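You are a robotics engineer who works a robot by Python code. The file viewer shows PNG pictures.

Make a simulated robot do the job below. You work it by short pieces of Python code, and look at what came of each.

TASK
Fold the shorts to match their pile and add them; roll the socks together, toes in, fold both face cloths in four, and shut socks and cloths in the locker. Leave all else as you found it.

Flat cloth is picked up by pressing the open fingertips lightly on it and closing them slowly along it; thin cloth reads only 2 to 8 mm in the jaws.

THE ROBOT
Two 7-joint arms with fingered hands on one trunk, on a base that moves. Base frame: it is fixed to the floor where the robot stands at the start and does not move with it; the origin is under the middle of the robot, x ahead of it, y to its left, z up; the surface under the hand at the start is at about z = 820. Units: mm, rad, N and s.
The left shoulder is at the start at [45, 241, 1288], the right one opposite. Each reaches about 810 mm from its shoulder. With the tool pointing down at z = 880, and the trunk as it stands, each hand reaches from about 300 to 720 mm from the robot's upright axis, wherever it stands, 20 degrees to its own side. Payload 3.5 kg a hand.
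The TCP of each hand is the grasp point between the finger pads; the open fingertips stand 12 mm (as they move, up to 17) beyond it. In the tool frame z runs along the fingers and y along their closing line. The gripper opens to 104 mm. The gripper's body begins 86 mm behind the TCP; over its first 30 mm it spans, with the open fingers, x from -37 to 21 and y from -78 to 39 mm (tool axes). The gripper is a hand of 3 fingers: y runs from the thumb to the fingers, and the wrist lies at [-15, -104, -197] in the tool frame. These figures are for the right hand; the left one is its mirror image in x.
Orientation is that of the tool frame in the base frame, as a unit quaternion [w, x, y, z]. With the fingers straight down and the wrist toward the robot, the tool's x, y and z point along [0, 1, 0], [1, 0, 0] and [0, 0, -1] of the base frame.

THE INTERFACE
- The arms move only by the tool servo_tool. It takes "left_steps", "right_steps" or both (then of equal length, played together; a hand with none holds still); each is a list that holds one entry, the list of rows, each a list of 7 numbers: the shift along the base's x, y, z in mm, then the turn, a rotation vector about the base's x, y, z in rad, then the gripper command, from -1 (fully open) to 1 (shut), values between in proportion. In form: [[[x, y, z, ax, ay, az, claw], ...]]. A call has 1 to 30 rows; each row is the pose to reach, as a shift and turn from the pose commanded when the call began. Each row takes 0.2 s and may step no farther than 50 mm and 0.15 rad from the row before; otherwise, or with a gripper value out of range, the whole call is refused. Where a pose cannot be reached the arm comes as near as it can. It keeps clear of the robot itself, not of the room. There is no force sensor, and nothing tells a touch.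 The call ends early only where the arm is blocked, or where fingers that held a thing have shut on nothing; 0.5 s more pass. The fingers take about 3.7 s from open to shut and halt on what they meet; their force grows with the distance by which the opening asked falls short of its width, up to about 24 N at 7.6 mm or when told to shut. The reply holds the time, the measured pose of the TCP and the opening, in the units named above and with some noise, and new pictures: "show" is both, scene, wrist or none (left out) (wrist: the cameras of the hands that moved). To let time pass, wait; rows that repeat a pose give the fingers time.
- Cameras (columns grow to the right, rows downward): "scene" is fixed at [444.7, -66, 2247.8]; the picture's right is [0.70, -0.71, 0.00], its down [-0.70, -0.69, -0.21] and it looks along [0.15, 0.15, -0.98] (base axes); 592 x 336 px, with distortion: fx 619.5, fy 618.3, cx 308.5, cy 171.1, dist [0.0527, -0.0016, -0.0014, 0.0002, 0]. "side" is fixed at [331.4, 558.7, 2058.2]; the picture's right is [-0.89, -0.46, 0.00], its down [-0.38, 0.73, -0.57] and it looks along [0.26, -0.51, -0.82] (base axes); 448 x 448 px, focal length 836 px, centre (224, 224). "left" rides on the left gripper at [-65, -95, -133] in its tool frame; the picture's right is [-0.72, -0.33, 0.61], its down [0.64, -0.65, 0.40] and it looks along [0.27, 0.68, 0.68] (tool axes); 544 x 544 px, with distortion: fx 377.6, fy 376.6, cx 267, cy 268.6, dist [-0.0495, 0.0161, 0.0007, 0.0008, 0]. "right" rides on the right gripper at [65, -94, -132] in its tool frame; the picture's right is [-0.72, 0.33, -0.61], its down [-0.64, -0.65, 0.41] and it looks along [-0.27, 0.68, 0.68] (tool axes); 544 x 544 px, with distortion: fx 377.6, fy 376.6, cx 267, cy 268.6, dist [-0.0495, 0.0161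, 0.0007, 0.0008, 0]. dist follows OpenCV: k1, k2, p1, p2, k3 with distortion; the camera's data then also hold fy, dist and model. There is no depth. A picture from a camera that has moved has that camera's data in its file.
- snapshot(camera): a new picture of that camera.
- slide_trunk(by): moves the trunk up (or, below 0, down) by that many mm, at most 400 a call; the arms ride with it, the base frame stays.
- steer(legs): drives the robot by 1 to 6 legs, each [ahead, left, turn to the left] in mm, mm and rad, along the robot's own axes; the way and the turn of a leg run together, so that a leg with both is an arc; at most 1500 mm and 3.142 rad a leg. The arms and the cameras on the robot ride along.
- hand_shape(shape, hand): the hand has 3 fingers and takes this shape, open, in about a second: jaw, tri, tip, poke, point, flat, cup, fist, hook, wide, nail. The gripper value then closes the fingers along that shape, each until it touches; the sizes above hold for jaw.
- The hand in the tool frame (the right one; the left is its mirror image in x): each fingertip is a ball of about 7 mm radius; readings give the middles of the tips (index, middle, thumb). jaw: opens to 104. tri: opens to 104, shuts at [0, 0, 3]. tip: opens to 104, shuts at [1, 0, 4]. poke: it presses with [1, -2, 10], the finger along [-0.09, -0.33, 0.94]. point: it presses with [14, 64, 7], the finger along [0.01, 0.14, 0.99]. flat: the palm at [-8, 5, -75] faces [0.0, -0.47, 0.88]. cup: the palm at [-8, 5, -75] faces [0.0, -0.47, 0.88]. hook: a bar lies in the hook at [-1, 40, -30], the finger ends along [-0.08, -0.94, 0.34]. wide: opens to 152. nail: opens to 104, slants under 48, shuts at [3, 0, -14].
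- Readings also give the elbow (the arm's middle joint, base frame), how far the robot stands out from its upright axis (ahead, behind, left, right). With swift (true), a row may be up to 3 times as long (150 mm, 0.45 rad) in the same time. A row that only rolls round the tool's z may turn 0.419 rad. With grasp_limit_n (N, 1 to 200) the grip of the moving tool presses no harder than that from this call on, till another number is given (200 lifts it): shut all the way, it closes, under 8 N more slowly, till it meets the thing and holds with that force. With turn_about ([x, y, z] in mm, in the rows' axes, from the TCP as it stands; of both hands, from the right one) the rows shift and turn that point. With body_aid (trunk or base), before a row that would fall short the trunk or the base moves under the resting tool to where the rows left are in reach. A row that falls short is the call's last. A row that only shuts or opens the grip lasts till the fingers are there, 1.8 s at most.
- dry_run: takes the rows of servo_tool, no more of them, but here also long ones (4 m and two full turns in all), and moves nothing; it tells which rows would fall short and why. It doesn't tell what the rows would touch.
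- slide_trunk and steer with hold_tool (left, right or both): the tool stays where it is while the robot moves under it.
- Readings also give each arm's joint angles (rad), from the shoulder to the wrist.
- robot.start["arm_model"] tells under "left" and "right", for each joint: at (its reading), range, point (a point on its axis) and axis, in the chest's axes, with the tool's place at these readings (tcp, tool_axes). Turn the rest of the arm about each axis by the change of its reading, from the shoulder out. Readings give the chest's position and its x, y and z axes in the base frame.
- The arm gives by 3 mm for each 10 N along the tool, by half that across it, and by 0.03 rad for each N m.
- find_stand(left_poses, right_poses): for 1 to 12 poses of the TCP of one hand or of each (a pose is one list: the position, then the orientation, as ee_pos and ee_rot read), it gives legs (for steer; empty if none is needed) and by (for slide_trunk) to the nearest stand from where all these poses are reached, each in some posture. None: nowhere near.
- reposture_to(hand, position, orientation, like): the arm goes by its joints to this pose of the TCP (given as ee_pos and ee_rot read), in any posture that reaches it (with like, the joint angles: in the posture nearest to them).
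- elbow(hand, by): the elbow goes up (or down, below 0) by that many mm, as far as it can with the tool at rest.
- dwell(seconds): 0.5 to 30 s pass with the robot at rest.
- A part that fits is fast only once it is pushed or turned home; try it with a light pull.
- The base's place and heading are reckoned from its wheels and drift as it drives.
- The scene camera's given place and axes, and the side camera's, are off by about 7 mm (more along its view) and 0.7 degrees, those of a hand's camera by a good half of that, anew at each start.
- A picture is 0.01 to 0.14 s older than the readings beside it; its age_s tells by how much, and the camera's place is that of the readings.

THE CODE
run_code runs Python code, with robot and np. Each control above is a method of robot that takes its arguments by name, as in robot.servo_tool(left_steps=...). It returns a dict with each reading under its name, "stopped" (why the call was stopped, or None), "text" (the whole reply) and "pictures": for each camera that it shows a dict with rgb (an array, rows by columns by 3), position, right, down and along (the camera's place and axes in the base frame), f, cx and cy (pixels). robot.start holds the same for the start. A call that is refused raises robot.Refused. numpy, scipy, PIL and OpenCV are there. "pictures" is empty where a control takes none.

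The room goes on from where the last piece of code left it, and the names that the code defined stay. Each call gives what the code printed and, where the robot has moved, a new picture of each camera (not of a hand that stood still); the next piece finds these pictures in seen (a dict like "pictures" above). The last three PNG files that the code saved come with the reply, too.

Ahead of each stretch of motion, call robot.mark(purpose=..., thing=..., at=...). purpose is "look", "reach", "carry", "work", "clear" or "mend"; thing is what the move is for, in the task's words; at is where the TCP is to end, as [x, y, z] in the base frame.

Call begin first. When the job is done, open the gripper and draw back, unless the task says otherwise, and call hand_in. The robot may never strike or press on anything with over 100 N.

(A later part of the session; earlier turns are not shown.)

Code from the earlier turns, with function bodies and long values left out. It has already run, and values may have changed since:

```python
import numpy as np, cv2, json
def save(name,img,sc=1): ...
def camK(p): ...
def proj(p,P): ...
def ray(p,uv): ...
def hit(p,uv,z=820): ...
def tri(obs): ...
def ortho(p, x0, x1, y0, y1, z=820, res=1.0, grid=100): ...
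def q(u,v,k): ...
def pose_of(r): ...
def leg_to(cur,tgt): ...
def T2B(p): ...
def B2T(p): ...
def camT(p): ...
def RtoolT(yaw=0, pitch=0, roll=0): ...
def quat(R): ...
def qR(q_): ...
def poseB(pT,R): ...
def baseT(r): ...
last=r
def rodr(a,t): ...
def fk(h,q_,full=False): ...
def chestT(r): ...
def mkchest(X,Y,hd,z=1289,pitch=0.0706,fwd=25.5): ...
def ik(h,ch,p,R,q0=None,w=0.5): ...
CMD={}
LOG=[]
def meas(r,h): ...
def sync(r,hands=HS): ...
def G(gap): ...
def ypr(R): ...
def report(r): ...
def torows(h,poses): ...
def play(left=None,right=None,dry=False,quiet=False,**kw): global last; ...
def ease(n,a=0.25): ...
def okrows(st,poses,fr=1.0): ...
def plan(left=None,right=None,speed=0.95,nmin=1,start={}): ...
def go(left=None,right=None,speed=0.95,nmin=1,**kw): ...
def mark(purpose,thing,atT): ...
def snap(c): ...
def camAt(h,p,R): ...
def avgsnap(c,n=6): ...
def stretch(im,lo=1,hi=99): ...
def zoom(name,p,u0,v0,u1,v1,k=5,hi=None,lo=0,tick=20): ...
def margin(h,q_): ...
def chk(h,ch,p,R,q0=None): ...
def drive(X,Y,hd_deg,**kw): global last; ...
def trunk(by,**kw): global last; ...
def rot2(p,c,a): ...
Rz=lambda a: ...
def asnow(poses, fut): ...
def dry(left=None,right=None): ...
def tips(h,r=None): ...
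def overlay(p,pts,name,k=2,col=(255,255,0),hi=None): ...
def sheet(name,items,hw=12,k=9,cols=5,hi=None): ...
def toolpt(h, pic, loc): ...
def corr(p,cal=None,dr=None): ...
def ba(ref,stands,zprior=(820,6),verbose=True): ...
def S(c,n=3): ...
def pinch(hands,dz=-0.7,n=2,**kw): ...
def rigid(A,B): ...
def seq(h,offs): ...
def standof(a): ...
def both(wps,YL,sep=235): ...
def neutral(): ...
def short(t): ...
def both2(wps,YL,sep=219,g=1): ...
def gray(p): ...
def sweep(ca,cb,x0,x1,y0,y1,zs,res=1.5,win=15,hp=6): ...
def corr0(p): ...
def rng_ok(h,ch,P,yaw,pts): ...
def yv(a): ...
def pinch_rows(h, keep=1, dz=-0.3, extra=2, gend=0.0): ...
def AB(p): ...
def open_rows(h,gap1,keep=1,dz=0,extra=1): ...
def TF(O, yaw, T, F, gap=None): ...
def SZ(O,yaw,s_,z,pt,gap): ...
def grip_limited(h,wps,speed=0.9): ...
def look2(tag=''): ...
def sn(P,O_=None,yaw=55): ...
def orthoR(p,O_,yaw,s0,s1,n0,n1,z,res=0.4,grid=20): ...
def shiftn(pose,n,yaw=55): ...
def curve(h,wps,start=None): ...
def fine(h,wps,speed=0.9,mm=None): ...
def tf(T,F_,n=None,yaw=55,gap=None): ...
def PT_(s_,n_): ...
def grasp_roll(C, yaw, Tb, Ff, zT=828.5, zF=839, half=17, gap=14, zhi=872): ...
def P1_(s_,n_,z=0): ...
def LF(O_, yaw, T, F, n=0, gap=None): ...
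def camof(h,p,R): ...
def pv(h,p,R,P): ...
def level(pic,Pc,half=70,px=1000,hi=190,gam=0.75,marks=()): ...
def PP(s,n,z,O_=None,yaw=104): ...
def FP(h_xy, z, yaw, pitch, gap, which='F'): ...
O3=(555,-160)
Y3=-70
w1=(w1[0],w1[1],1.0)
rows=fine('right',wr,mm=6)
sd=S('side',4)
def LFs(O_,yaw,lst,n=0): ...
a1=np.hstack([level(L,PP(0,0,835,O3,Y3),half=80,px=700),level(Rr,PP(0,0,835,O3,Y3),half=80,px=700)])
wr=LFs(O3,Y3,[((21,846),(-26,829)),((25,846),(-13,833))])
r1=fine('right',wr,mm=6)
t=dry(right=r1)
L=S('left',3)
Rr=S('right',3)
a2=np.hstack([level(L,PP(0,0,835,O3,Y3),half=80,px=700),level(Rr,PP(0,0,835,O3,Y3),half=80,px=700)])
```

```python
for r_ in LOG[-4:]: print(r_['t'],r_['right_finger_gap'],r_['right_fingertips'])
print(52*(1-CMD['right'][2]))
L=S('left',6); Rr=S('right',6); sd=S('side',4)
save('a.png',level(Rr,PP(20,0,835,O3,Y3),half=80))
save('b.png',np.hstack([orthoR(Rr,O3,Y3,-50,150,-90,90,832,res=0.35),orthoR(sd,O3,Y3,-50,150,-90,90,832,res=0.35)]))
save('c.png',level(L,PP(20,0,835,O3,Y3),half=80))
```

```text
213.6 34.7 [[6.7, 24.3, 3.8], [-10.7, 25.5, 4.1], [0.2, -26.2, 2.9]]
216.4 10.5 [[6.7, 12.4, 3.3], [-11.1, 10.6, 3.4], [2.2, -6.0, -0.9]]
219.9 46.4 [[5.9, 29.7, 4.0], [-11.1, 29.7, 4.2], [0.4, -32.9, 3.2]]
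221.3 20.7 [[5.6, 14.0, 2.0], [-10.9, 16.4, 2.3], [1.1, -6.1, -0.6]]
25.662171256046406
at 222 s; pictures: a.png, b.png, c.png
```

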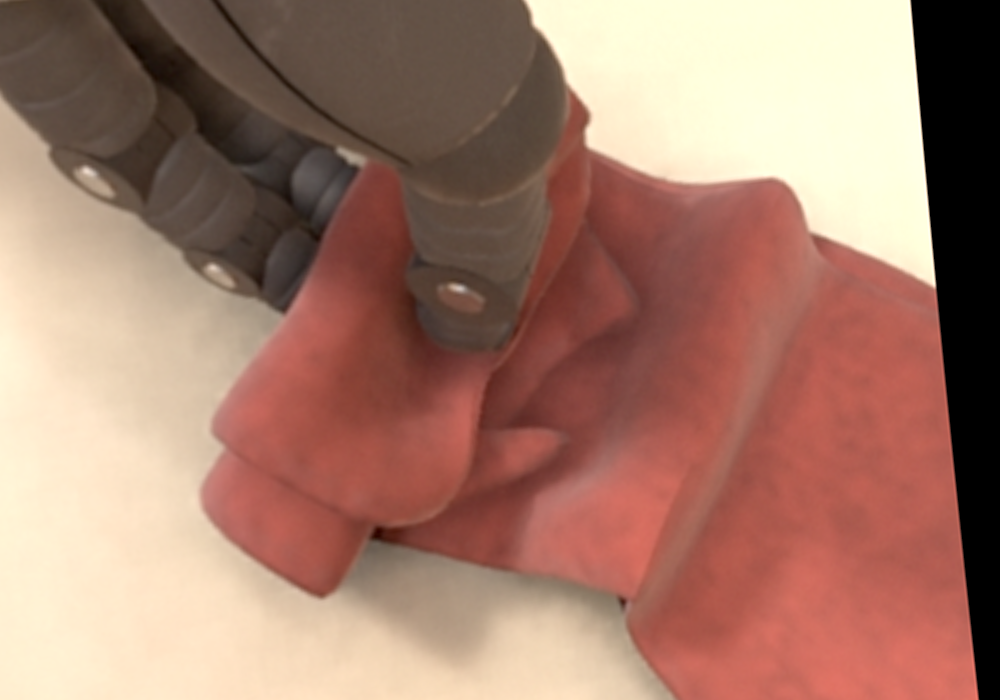

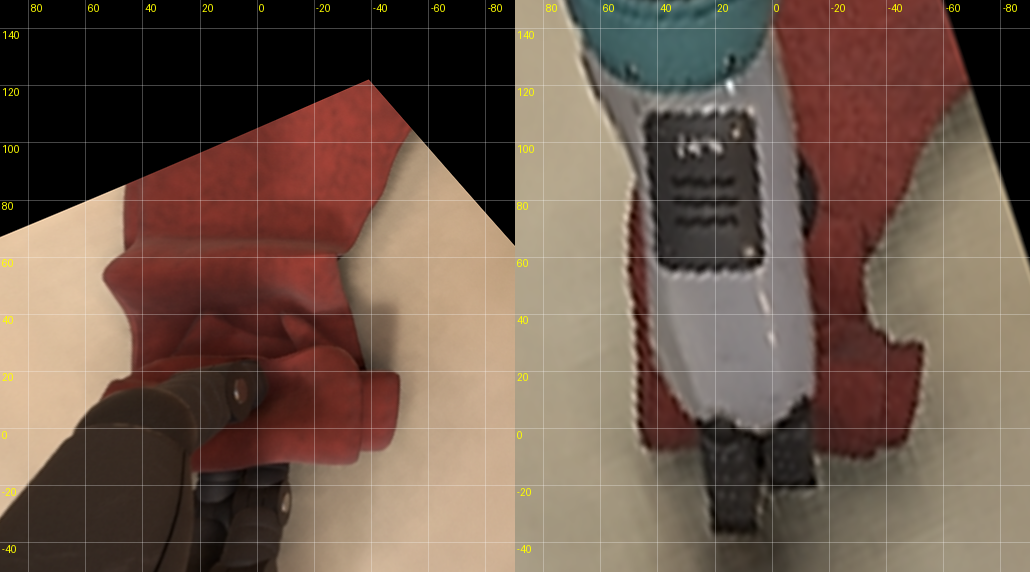

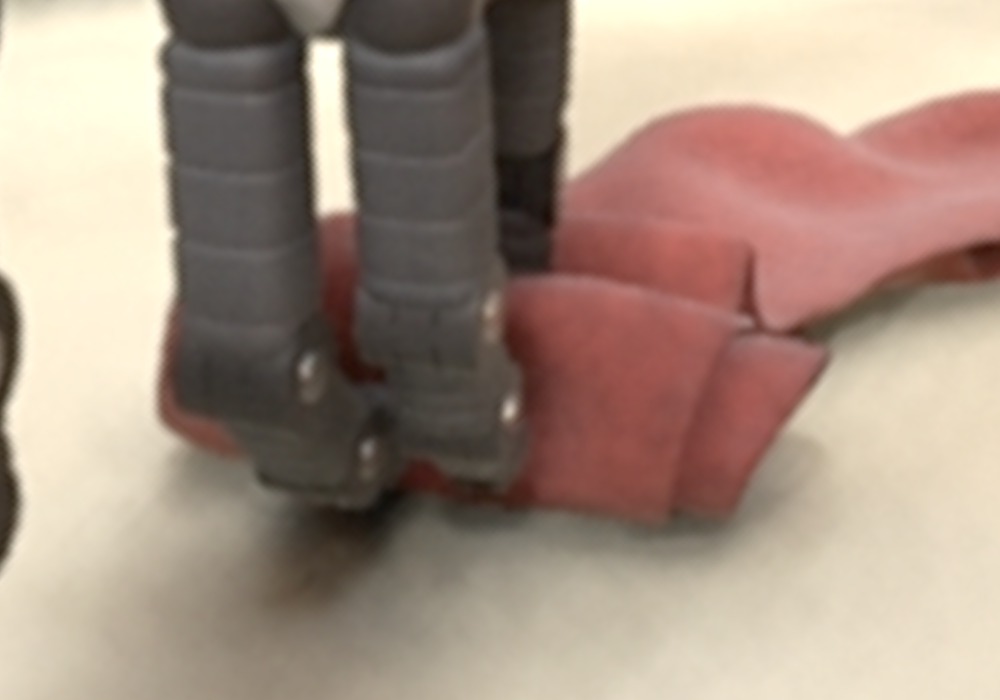

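```python
def SR(s,z,pt,gap,n=0,O_=None,yaw=None):
    O_=O3 if O_ is None else O_; yaw=Y3 if yaw is None else yaw
    return (PP(s,n,z,O_,yaw),RtoolT(yaw+180,pt),G(gap))
g0=52*(1-CMD['right'][2])
wr=[SR(-2,856,0,g0),SR(-6,864,28,g0),SR(-2,857,48,g0)]
pl=plan(right=wr,nmin=10); t=dry(**pl); print(len(pl['right']),t); assert 'short' not in t
mark('work','socks',wr[-1][0]); play(**pl)
print(last['right_fingertips'],[sn(t,O3,Y3) for t in tips('right')])
L=S('left',3); Rr=S('right',3); save('a.png',np.hstack([level(L,PP(10,0,845,O3,Y3),half=80,px=750),level(Rr,PP(10,0,845,O3,Y3),half=80,px=750)]))
```

```text
11 every row is in reach
L [499.4 -14.2 889.6] ypr [-57.9  29.9   0.2] err [-0.6  0.8 -0.4] gap 0.0 q [ 1.02  0.82 -1.52  2.25  0.11 -0.52  0.9 ] elb [ 345.  424. 1041.]
R [ 553.9 -157.2  857. ] ypr [110.2  48.2  -0.4] err [-0.4  0.9  0. ] gap 16.0 q [ 0.96  0.61 -1.1   0.96  2.56 -1.58 -1.92] elb [ 388. -410. 1017.]
t 224.8 base [108.263 -21.088   0.02 ] chest [ 159.6  -21.  1188.3]
[[6.3, 13.5, 4.4], [-11.0, 14.6, 4.4], [-0.1, -14.4, 2.6]] [array([-15.3,  -6.4, 864.1]), array([-16. ,  10.9, 865. ]), array([  4.7,   0.1, 844.5])]
at 225 s; pictures: scene, right, side, a.png
```

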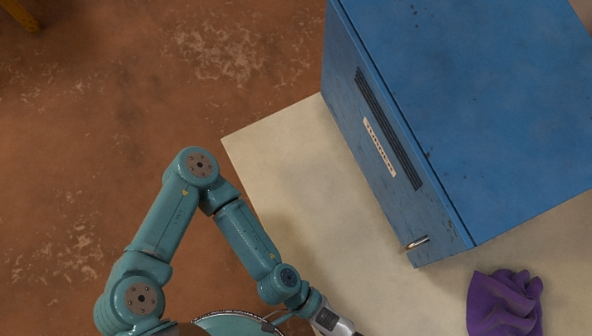

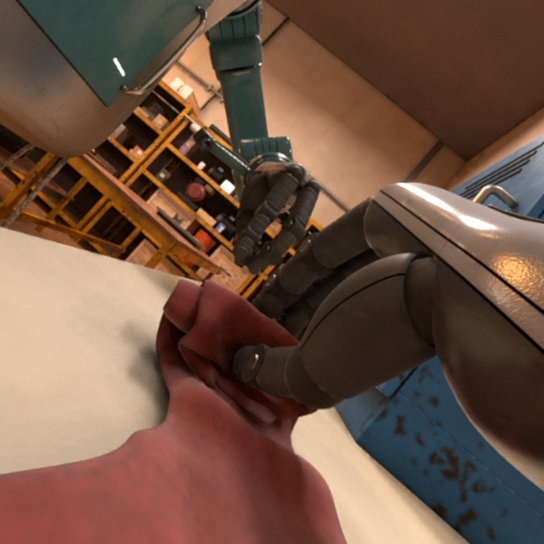

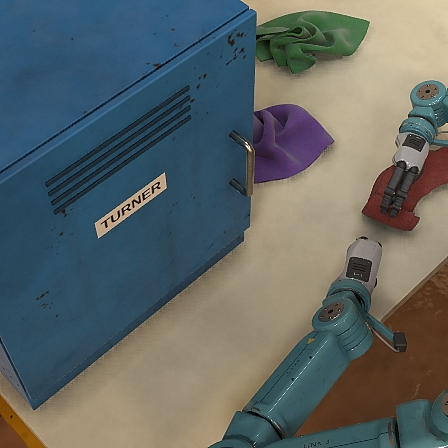

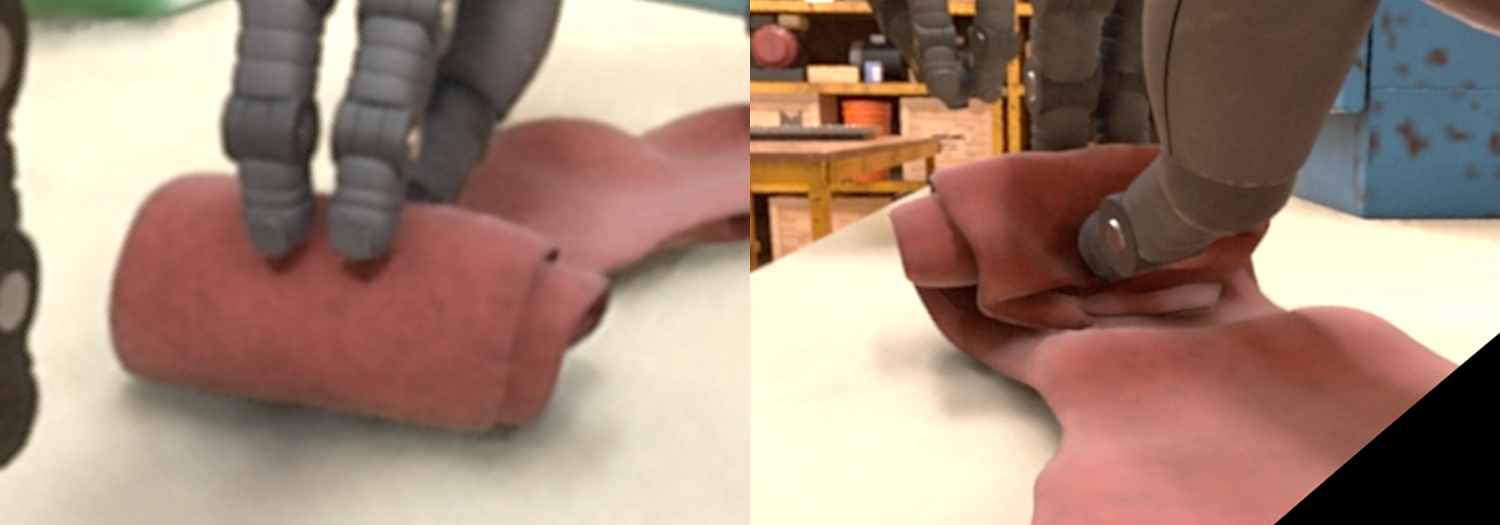

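```python
wr=LFs(O3,Y3,[((20,841),(-11,865)),((42,843),(3,864)),((60,848),(16,858)),((70,851),(23,849))])
r1=fine('right',wr,mm=7); t=dry(right=r1); print(len(r1),t); assert 'short' not in t
mark('work','socks',wr[-1][0]); play(right=r1)
print(last['right_fingertips'],[sn(t,O3,Y3) for t in tips('right')])
L=S('left',3); Rr=S('right',3); sd=S('side',3); save('a.png',np.hstack([level(L,PP(20,0,840,O3,Y3),half=80,px=750),level(Rr,PP(20,0,840,O3,Y3),half=80,px=750)]))
save('b.png',np.hstack([orthoR(Rr,O3,Y3,-50,170,-100,80,838,res=0.35),orthoR(L,O3,Y3,-50,170,-100,80,828,res=0.35),orthoR(sd,O3,Y3,-50,170,-100,80,834,res=0.35)]))
```

```text
17 every row is in reach
L [499.3 -14.3 889.7] ypr [-57.9  30.    0.1] err [-0.7  0.7 -0.3] gap 0.0 q [ 1.02  0.82 -1.52  2.25  0.11 -0.52  0.9 ] elb [ 345.  424. 1041.]
R [ 570.6 -203.4  853.4] ypr [109.8  -2.6   0.1] err [-0.2  0.2 -0.1] gap 32.0 q [ 1.24  0.81 -1.31  1.56  1.83 -1.28 -1.28] elb [ 396. -455. 1089.]
t 228.6 base [108.263 -21.088   0.02 ] chest [ 159.3  -21.  1188.6]
[[6.0, 22.9, 3.5], [-10.7, 23.0, 4.1], [-0.9, -23.8, 2.7]] [array([ 23.3,  -6. , 848.9]), array([ 23.3,  10.6, 848.2]), array([ 70. ,   0.7, 851.8])]
at 229 s; pictures: scene, right, side, a.png, b.png
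```

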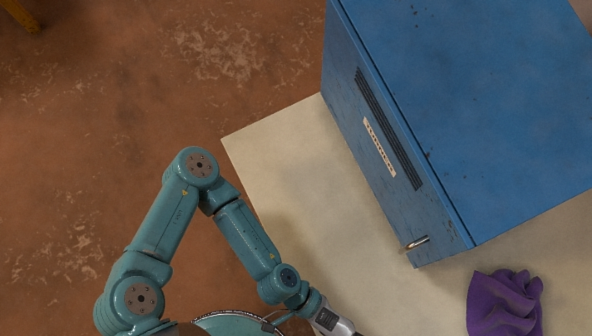

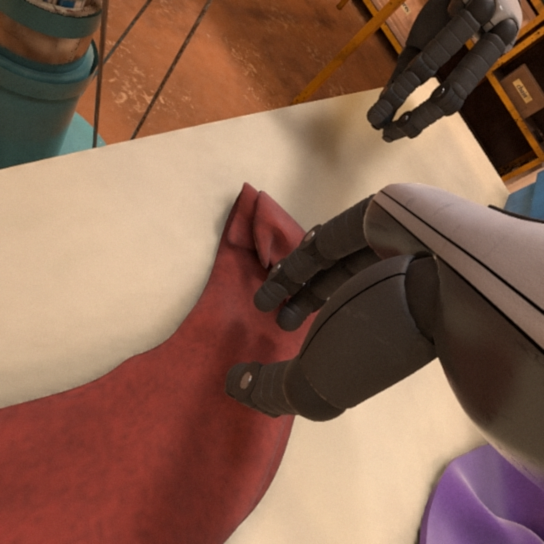

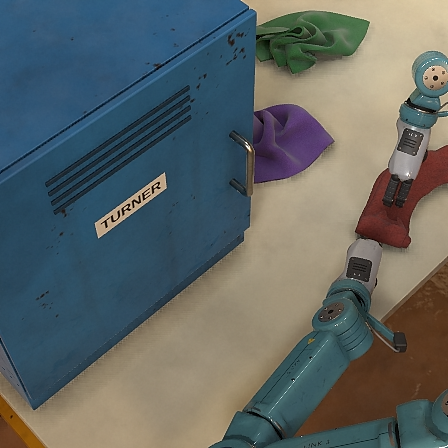

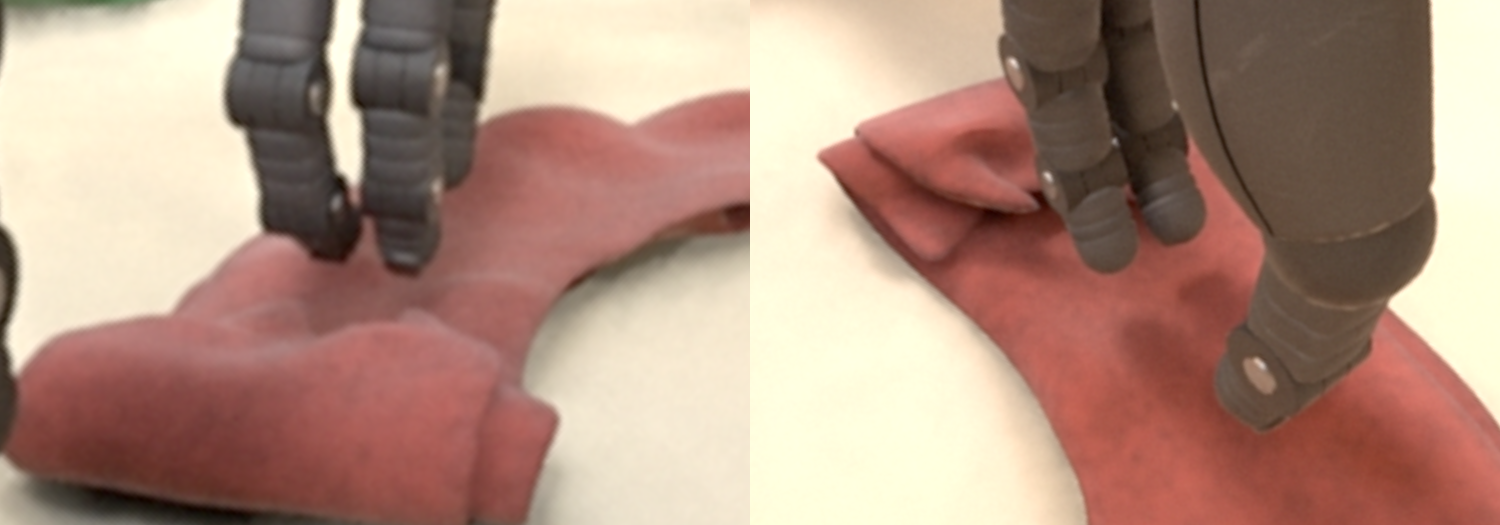

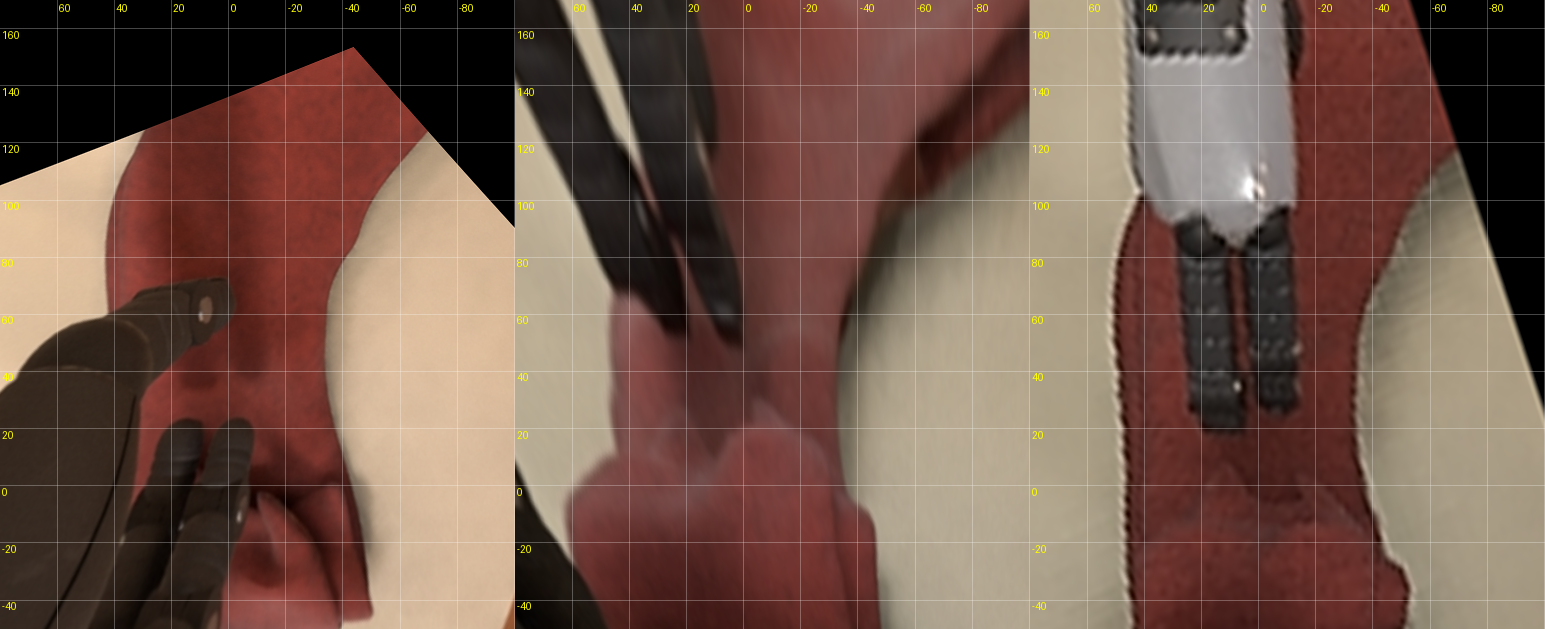

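```python
Ra=Rr
wr=LFs(O3,Y3,[((64,868),(14,870)),((36,875),(-40,877)),((12,866),(-80,860))],n=2)
pl=plan(right=wr,nmin=10); t=dry(**pl); print(len(pl['right']),t); assert 'short' not in t
mark('mend','socks',wr[-1][0]); play(**pl)
print(last['right_fingertips'],[sn(t,O3,Y3) for t in tips('right')])
L=S('left',3); Rr=S('right',3); save('a.png',np.hstack([level(L,PP(-25,0,840,O3,Y3),half=80,px=750),level(Rr,PP(-25,0,840,O3,Y3),half=80,px=750)]))
save('b.png',np.hstack([orthoR(Ra,O3,Y3,-90,50,-70,70,842,res=0.25),orthoR(Rr,O3,Y3,-90,50,-70,70,842,res=0.25)]))
```

```text
10 every row is in reach
L [499.2 -14.3 889.9] ypr [-57.9  30.    0.1] err [-0.8  0.7 -0.1] gap 0.0 q [ 1.02  0.82 -1.52  2.25  0.11 -0.52  0.9 ] elb [ 345.  424. 1041.]
R [ 545.  -126.8  866.6] ypr [109.8  -3.6   0. ] err [-0.2  0.3  0.1] gap 78.0 q [ 1.28  0.7  -1.36  1.7   1.72 -1.21 -1.02] elb [ 417. -428. 1087.]
t 231.0 base [108.263 -21.088   0.02 ] chest [ 159.4  -21.1 1188.2]
[[6.3, 45.7, 3.8], [-11.7, 46.5, 3.8], [1.0, -46.9, 3.3]] [array([-80. ,  -4.2, 860. ]), array([-80.7,  13.8, 859.9]), array([ 12.4,   0.7, 866.2])]
at 231 s; pictures: scene, right, side, a.png, b.png
```

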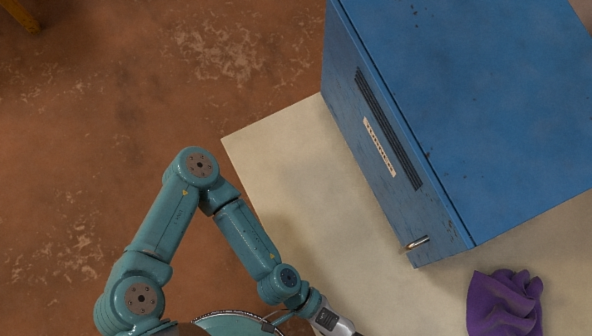

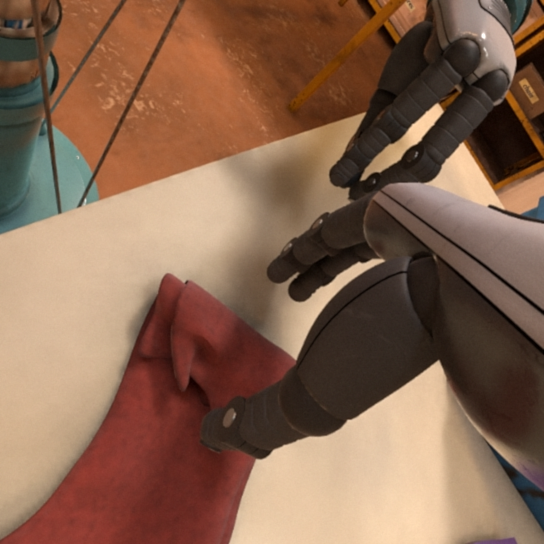

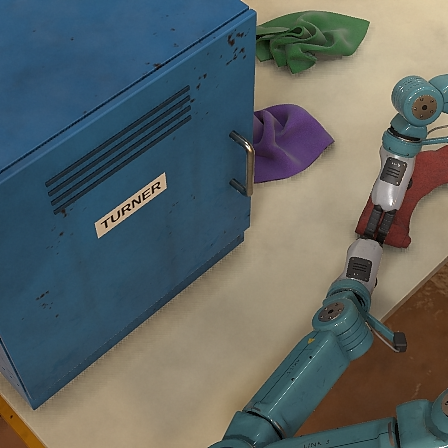

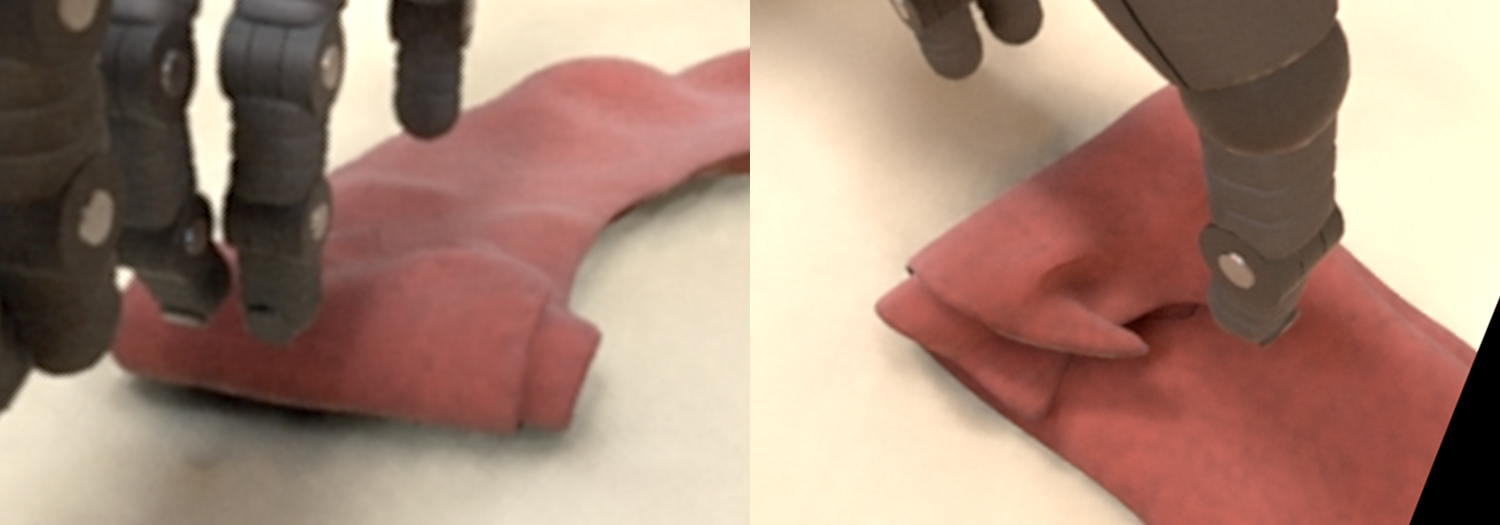

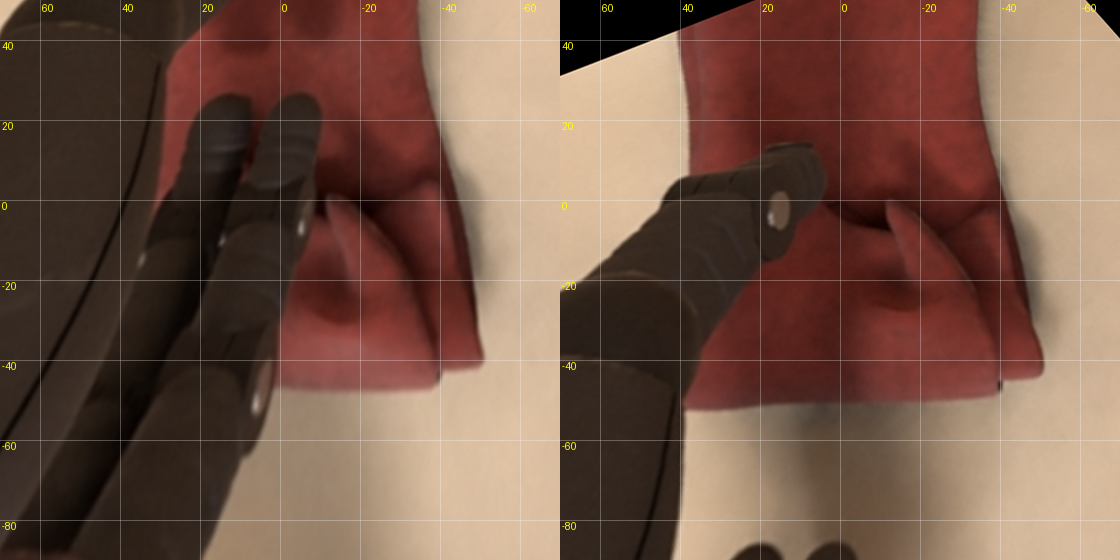

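```python
wr=LFs(O3,Y3,[((2,856),(-75,850)),((0,835),(-73,828.6))],n=2)
r1=fine('right',wr,mm=9); t=dry(right=r1); print(len(r1),t); assert 'short' not in t
mark('work','socks',wr[-1][0]); play(right=r1,quiet=True)
wr=LFs(O3,Y3,[((0.5,835),(-50,828.6)),((1.5,835),(-24,829))],n=2)
r1=fine('right',wr,mm=6); r1+=[(r1[-1][0]+yv(Y3)*1.5,r1[-1][1],G(5)),(r1[-1][0]+yv(Y3)*2,r1[-1][1],1.0)]
t=dry(right=r1); print(len(r1),t); assert 'short' not in t; play(right=r1)
print(last['right_fingertips'],[sn(t,O3,Y3) for t in tips('right')])
L=S('left',3); Rr=S('right',3); save('a.png',np.hstack([level(L,PP(-10,0,845,O3,Y3),half=80,px=750),level(Rr,PP(-10,0,845,O3,Y3),half=80,px=750)]))
```

```text
14 every row is in reach
10 every row is in reach
L [499.2 -14.3 889.8] ypr [-57.9  30.    0.1] err [-0.8  0.7 -0.2] gap 0.0 q [ 1.02  0.82 -1.52  2.25  0.11 -0.52  0.9 ] elb [ 345.  424. 1041.]
R [ 553.  -149.4  835.4] ypr [109.8 -13.4  -0.1] err [-0.5  0.5 -0. ] gap 0.0 q [ 1.29  0.67 -1.43  1.69  1.56 -1.24 -0.96] elb [ 422. -420. 1084.]
t 237.9 base [108.263 -21.088   0.02 ] chest [ 159.3  -21.1 1188.2]
[[4.3, 6.1, 4.9], [-11.0, 4.5, 5.5], [-1.3, -12.4, 4.0]] [array([-15.5,  -2.5, 829.2]), array([-13.8,  12.8, 829. ]), array([  2.3,   3. , 834.4])]
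at 238 s; pictures: scene, right, side, a.png
```

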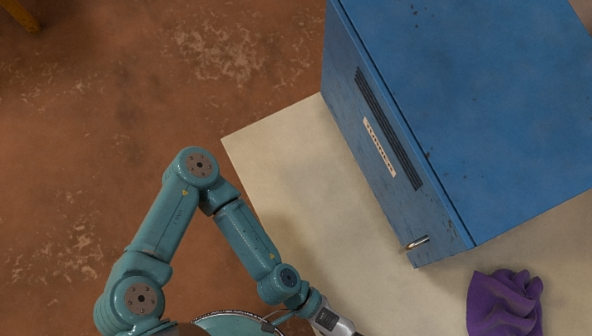

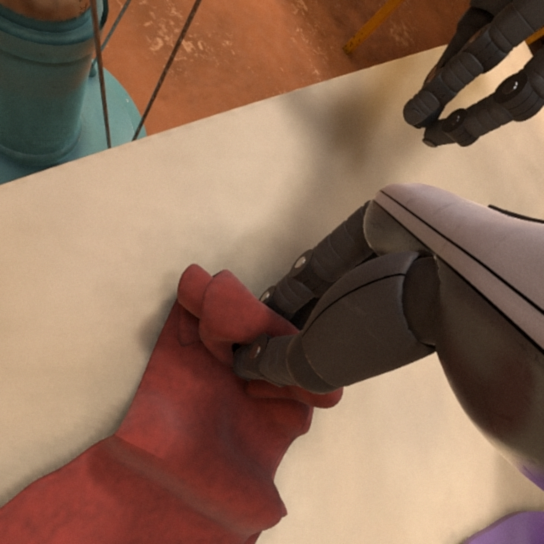

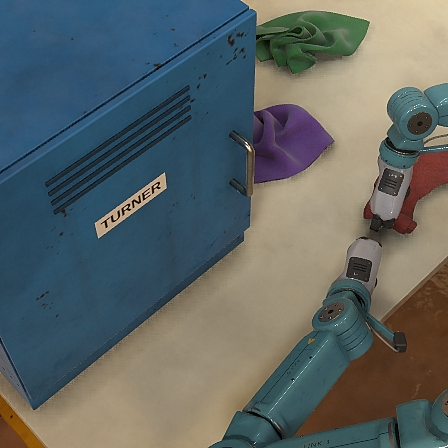

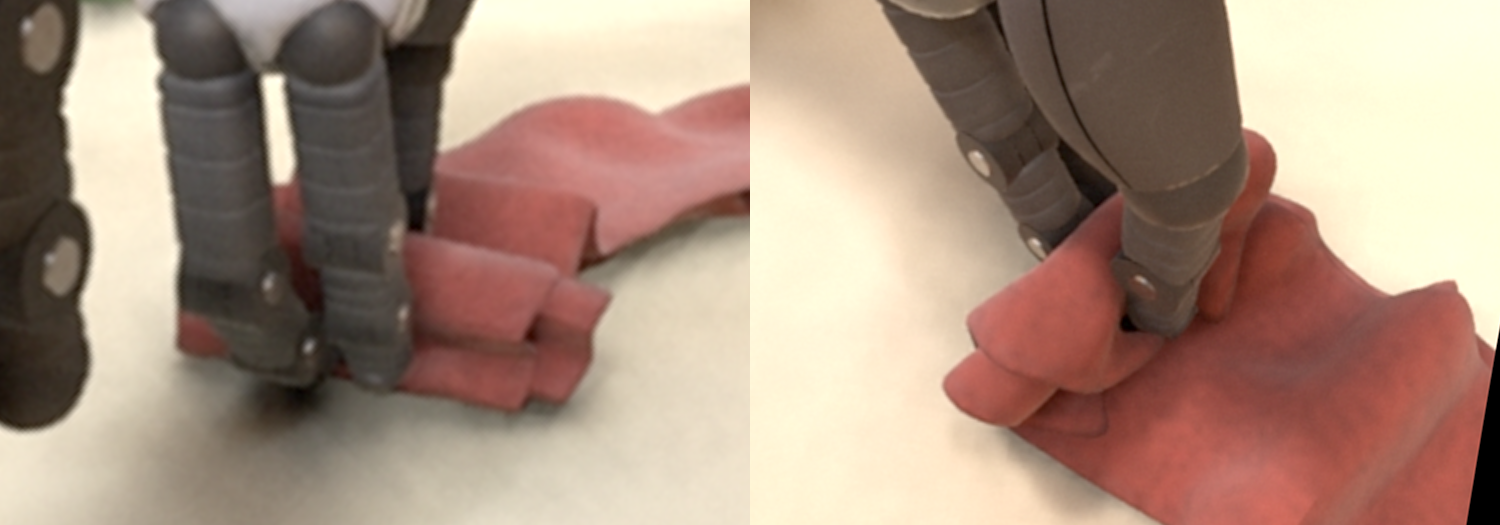

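```python
wr=[SR(-15,846,4,0,2),SR(-30,853,28,0,2),SR(-36,846.5,44,0,2)]
pl=plan(right=wr,nmin=9); t=dry(**pl); print(len(pl['right']),t); assert 'short' not in t
mark('work','socks',wr[-1][0]); play(**pl)
print(last['right_fingertips'],[sn(t,O3,Y3) for t in tips('right')])
L=S('left',3); Rr=S('right',3); save('a.png',np.hstack([level(L,PP(-30,0,845,O3,Y3),half=80,px=750),level(Rr,PP(-30,0,845,O3,Y3),half=80,px=750)]))
```

```text
9 every row is in reach
L [499.3 -14.3 889.9] ypr [-57.9  30.    0.1] err [-0.7  0.7 -0.1] gap 0.0 q [ 1.02  0.82 -1.52  2.25  0.11 -0.52  0.9 ] elb [ 345.  424. 1041.]
R [ 544.5 -125.3  846.5] ypr [110.3  44.   -0.3] err [-0.1  0.2  0. ] gap 0.0 q [ 0.91  0.6  -1.03  1.1   2.42 -1.46 -1.83] elb [ 381. -406. 1005.]
t 240.4 base [108.263 -21.088   0.02 ] chest [ 159.4  -21.1 1188.3]
[[4.9, 6.8, 5.4], [-10.6, 5.9, 5.6], [0.2, -10.8, 3.6]] [array([-44.8,  -3. , 847.3]), array([-44.3,  12.5, 846.6]), array([-30.9,   1.8, 836.4])]
at 240 s; pictures: scene, right, side, a.png
```

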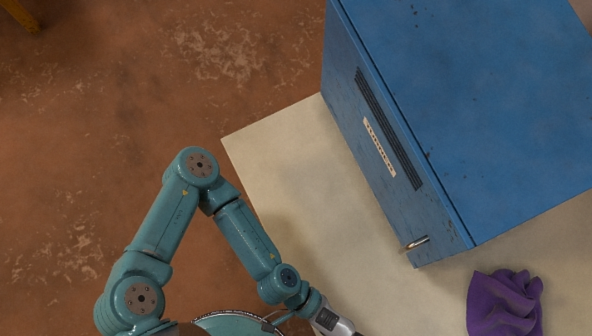

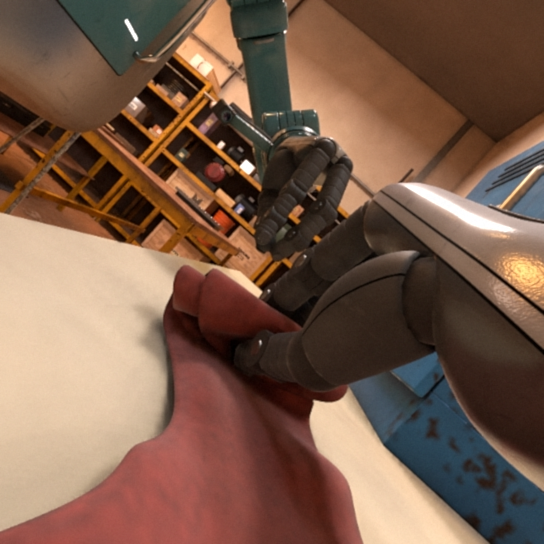

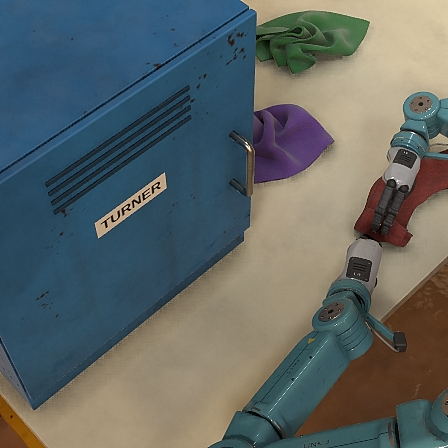

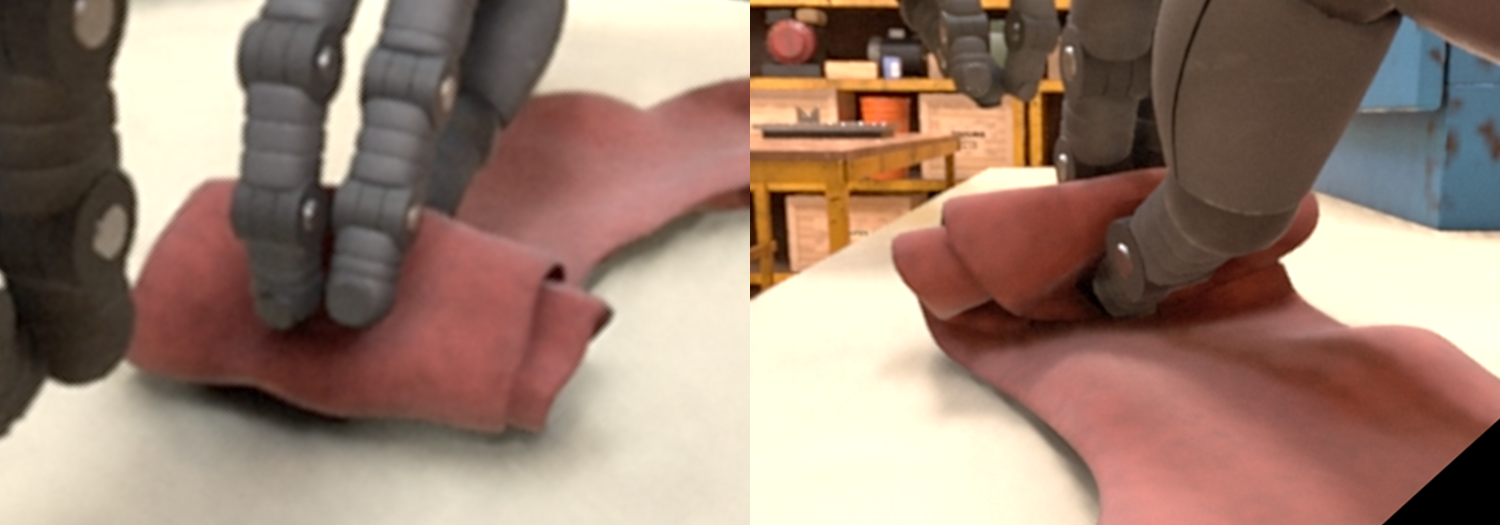

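```python
wr=LFs(O3,Y3,[((-16,839.5),(-42,852)),((6,841),(-36,852)),((13,843),(-31,843))],n=2)
r1=fine('right',wr,mm=6); t=dry(right=r1); print(len(r1),t); assert 'short' not in t
mark('work','socks',wr[-1][0]); play(right=r1)
print(last['right_fingertips'],[sn(t,O3,Y3) for t in tips('right')])
L=S('left',3); Rr=S('right',3); sd=S('side',3); save('a.png',np.hstack([level(L,PP(-30,0,840,O3,Y3),half=80,px=750),level(Rr,PP(-30,0,840,O3,Y3),half=80,px=750)]))
save('b.png',np.hstack([orthoR(Rr,O3,Y3,-90,60,-70,70,836,res=0.3),orthoR(L,O3,Y3,-90,60,-70,70,828,res=0.3),orthoR(sd,O3,Y3,-90,60,-70,70,834,res=0.3)]))
```

```text
9 every row is in reach
L [499.3 -14.2 889.7] ypr [-57.9  30.    0.1] err [-0.7  0.8 -0.3] gap 0.0 q [ 1.02  0.82 -1.52  2.25  0.11 -0.52  0.9 ] elb [ 345.  424. 1041.]
R [ 553.9 -150.   846.3] ypr [109.9   0.1  -0. ] err [ 0.1  0.9 -0.2] gap 28.9 q [ 1.23  0.74 -1.34  1.61  1.81 -1.19 -1.19] elb [ 406. -438. 1078.]
t 242.5 base [108.263 -21.088   0.02 ] chest [ 159.4  -21.  1188.3]
[[6.4, 22.0, 4.4], [-11.4, 21.8, 3.4], [-0.7, -22.2, 2.7]] [array([-31.8,  -3.9, 841.9]), array([-31.6,  13.9, 842.9]), array([ 12.4,   3.1, 843.6])]
at 243 s; pictures: scene, right, side, a.png, b.png
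```

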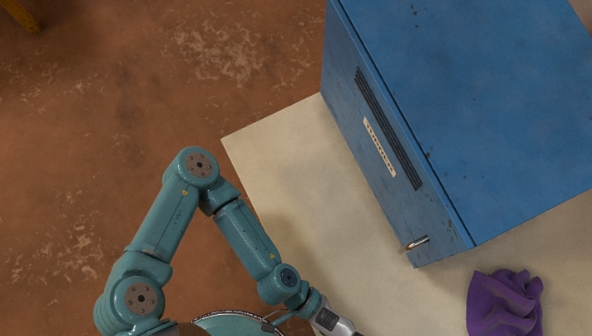

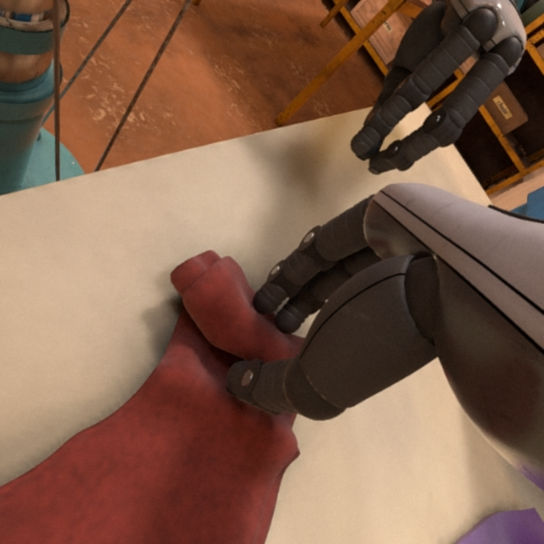

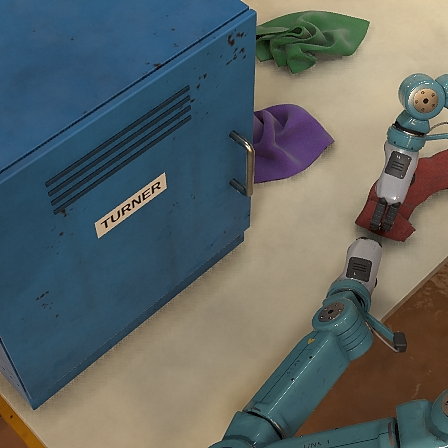

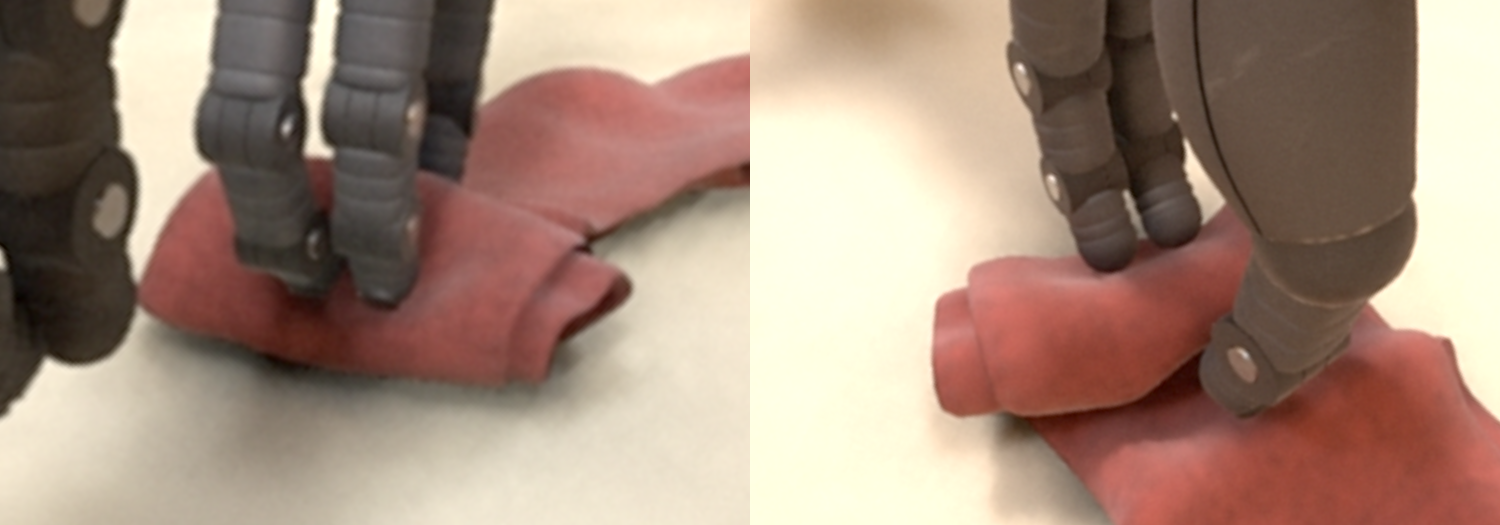

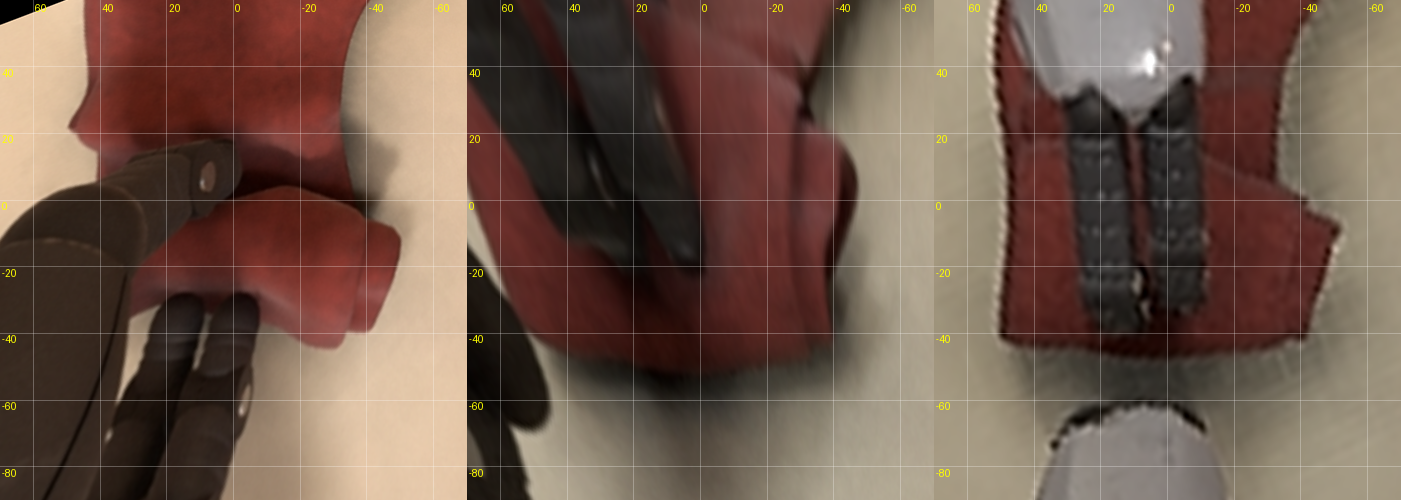

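```python
wr=LFs(O3,Y3,[((14,857),(-33,857)),((0,866),(-52,864)),((-11,856),(-66,850)),((-12,845),(-68,828.8))],n=2)
r1=fine('right',wr,mm=10); t=dry(right=r1); print(len(r1),t); assert 'short' not in t
mark('work','socks',wr[-1][0]); play(right=r1,quiet=True)
L=S('left',3); Rr=S('right',3); a1=np.hstack([level(L,PP(-25,0,840,O3,Y3),half=80,px=700),level(Rr,PP(-25,0,840,O3,Y3),half=80,px=700)])
print(last['right_fingertips'],[sn(t,O3,Y3) for t in tips('right')])
save('a.png',a1)
```

```text
13 every row is in reach
[[6.1, 29.0, 4.2], [-11.1, 29.4, 3.8], [0.2, -30.2, 3.0]] [array([-68.4,  -4.1, 828.4]), array([-68.8,  13.1, 828.7]), array([-11.9,   1.7, 846.2])]
at 246 s; pictures: scene, right, side, a.png
```

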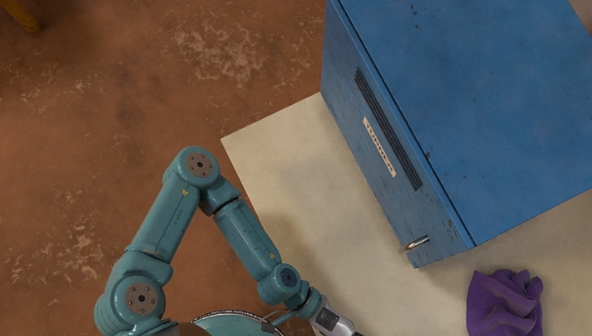

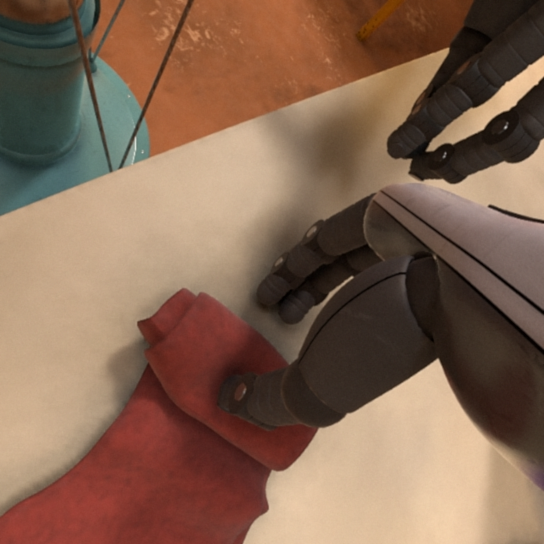

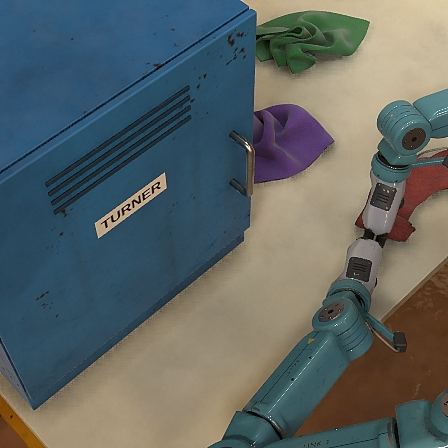

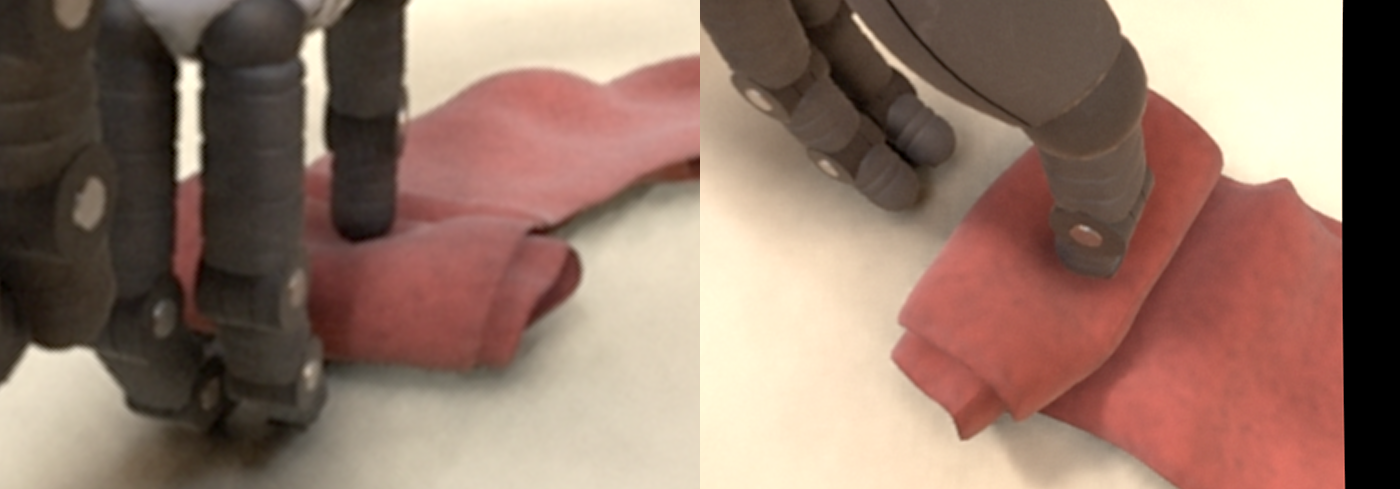

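```python
wr=LFs(O3,Y3,[((-11,841),(-64,828.8)),((-9,841),(-46,828.8)),((-7,842),(-32,829.2))],n=2)
r1=fine('right',wr,mm=6); r1+=[(r1[-1][0],r1[-1][1],G(7)),(r1[-1][0],r1[-1][1],1.0)]
t=dry(right=r1); print(len(r1),t); assert 'short' not in t
mark('work','socks',wr[-1][0]); play(right=r1)
print(last['right_fingertips'],[sn(t,O3,Y3) for t in tips('right')])
L=S('left',3); Rr=S('right',3); a1=np.hstack([level(L,PP(-20,0,840,O3,Y3),half=80,px=700),level(Rr,PP(-20,0,840,O3,Y3),half=80,px=700)])
wr=[SR(-20,852,-5,0,2),SR(-12,860,24,0,2),SR(2,855,46,0,2)]
pl=plan(right=wr,nmin=10); t=dry(**pl); print(len(pl['right']),t); assert 'short' not in t
play(**pl)
print(last['right_fingertips'],[sn(t,O3,Y3) for t in tips('right')])
L=S('left',3); Rr=S('right',3); a2=np.hstack([level(L,PP(0,0,845,O3,Y3),half=80,px=700),level(Rr,PP(0,0,845,O3,Y3),half=80,px=700)])
save('a.png',np.vstack([a1,a2]))
```

```text
8 every row is in reach
L [499.3 -14.2 889.8] ypr [-57.9  30.    0.1] err [-0.7  0.8 -0.2] gap 0.0 q [ 1.02  0.82 -1.51  2.25  0.11 -0.53  0.9 ] elb [ 346.  424. 1040.]
R [ 549.6 -139.1  839. ] ypr [109.9 -27.3   0.2] err [-0.1  0.4  0.3] gap 9.8 q [ 1.4   0.55 -1.57  1.74  1.39 -1.33 -0.7 ] elb [ 447. -387. 1100.]
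t 248.3 base [108.263 -21.088   0.02 ] chest [ 159.8  -21.  1186.9]
[[8.1, 9.1, 3.2], [-11.4, 11.3, 2.4], [1.1, -10.1, 1.2]] [array([-28.1,  -6. , 832. ]), array([-30.4,  13.5, 831.7]), array([-12. ,   1. , 842.6])]
12 every row is in reach
L [499.3 -14.3 889.8] ypr [-57.9  30.    0.1] err [-0.7  0.7 -0.2] gap 0.0 q [ 1.02  0.82 -1.52  2.25  0.11 -0.52  0.9 ] elb [ 345.  424. 1041.]
R [ 557.  -160.9  855.2] ypr [110.1  46.2   0.2] err [-0.5  0.3  0.2] gap 4.7 q [ 0.95  0.6  -1.03  0.95  2.48 -1.6  -1.88] elb [ 388. -406. 1014.]
t 251.8 base [108.263 -21.088   0.02 ] chest [ 159.4  -21.1 1188.1]
[[1.5, 10.5, 4.1], [-12.2, 9.6, 4.6], [-0.4, -8.5, 1.8]] [array([ -8.7,   0.1, 859.9]), array([ -8.5,  13.8, 858.9]), array([  6.1,   2. , 847.8])]
at 252 s; pictures: scene, right, side, a.png
```

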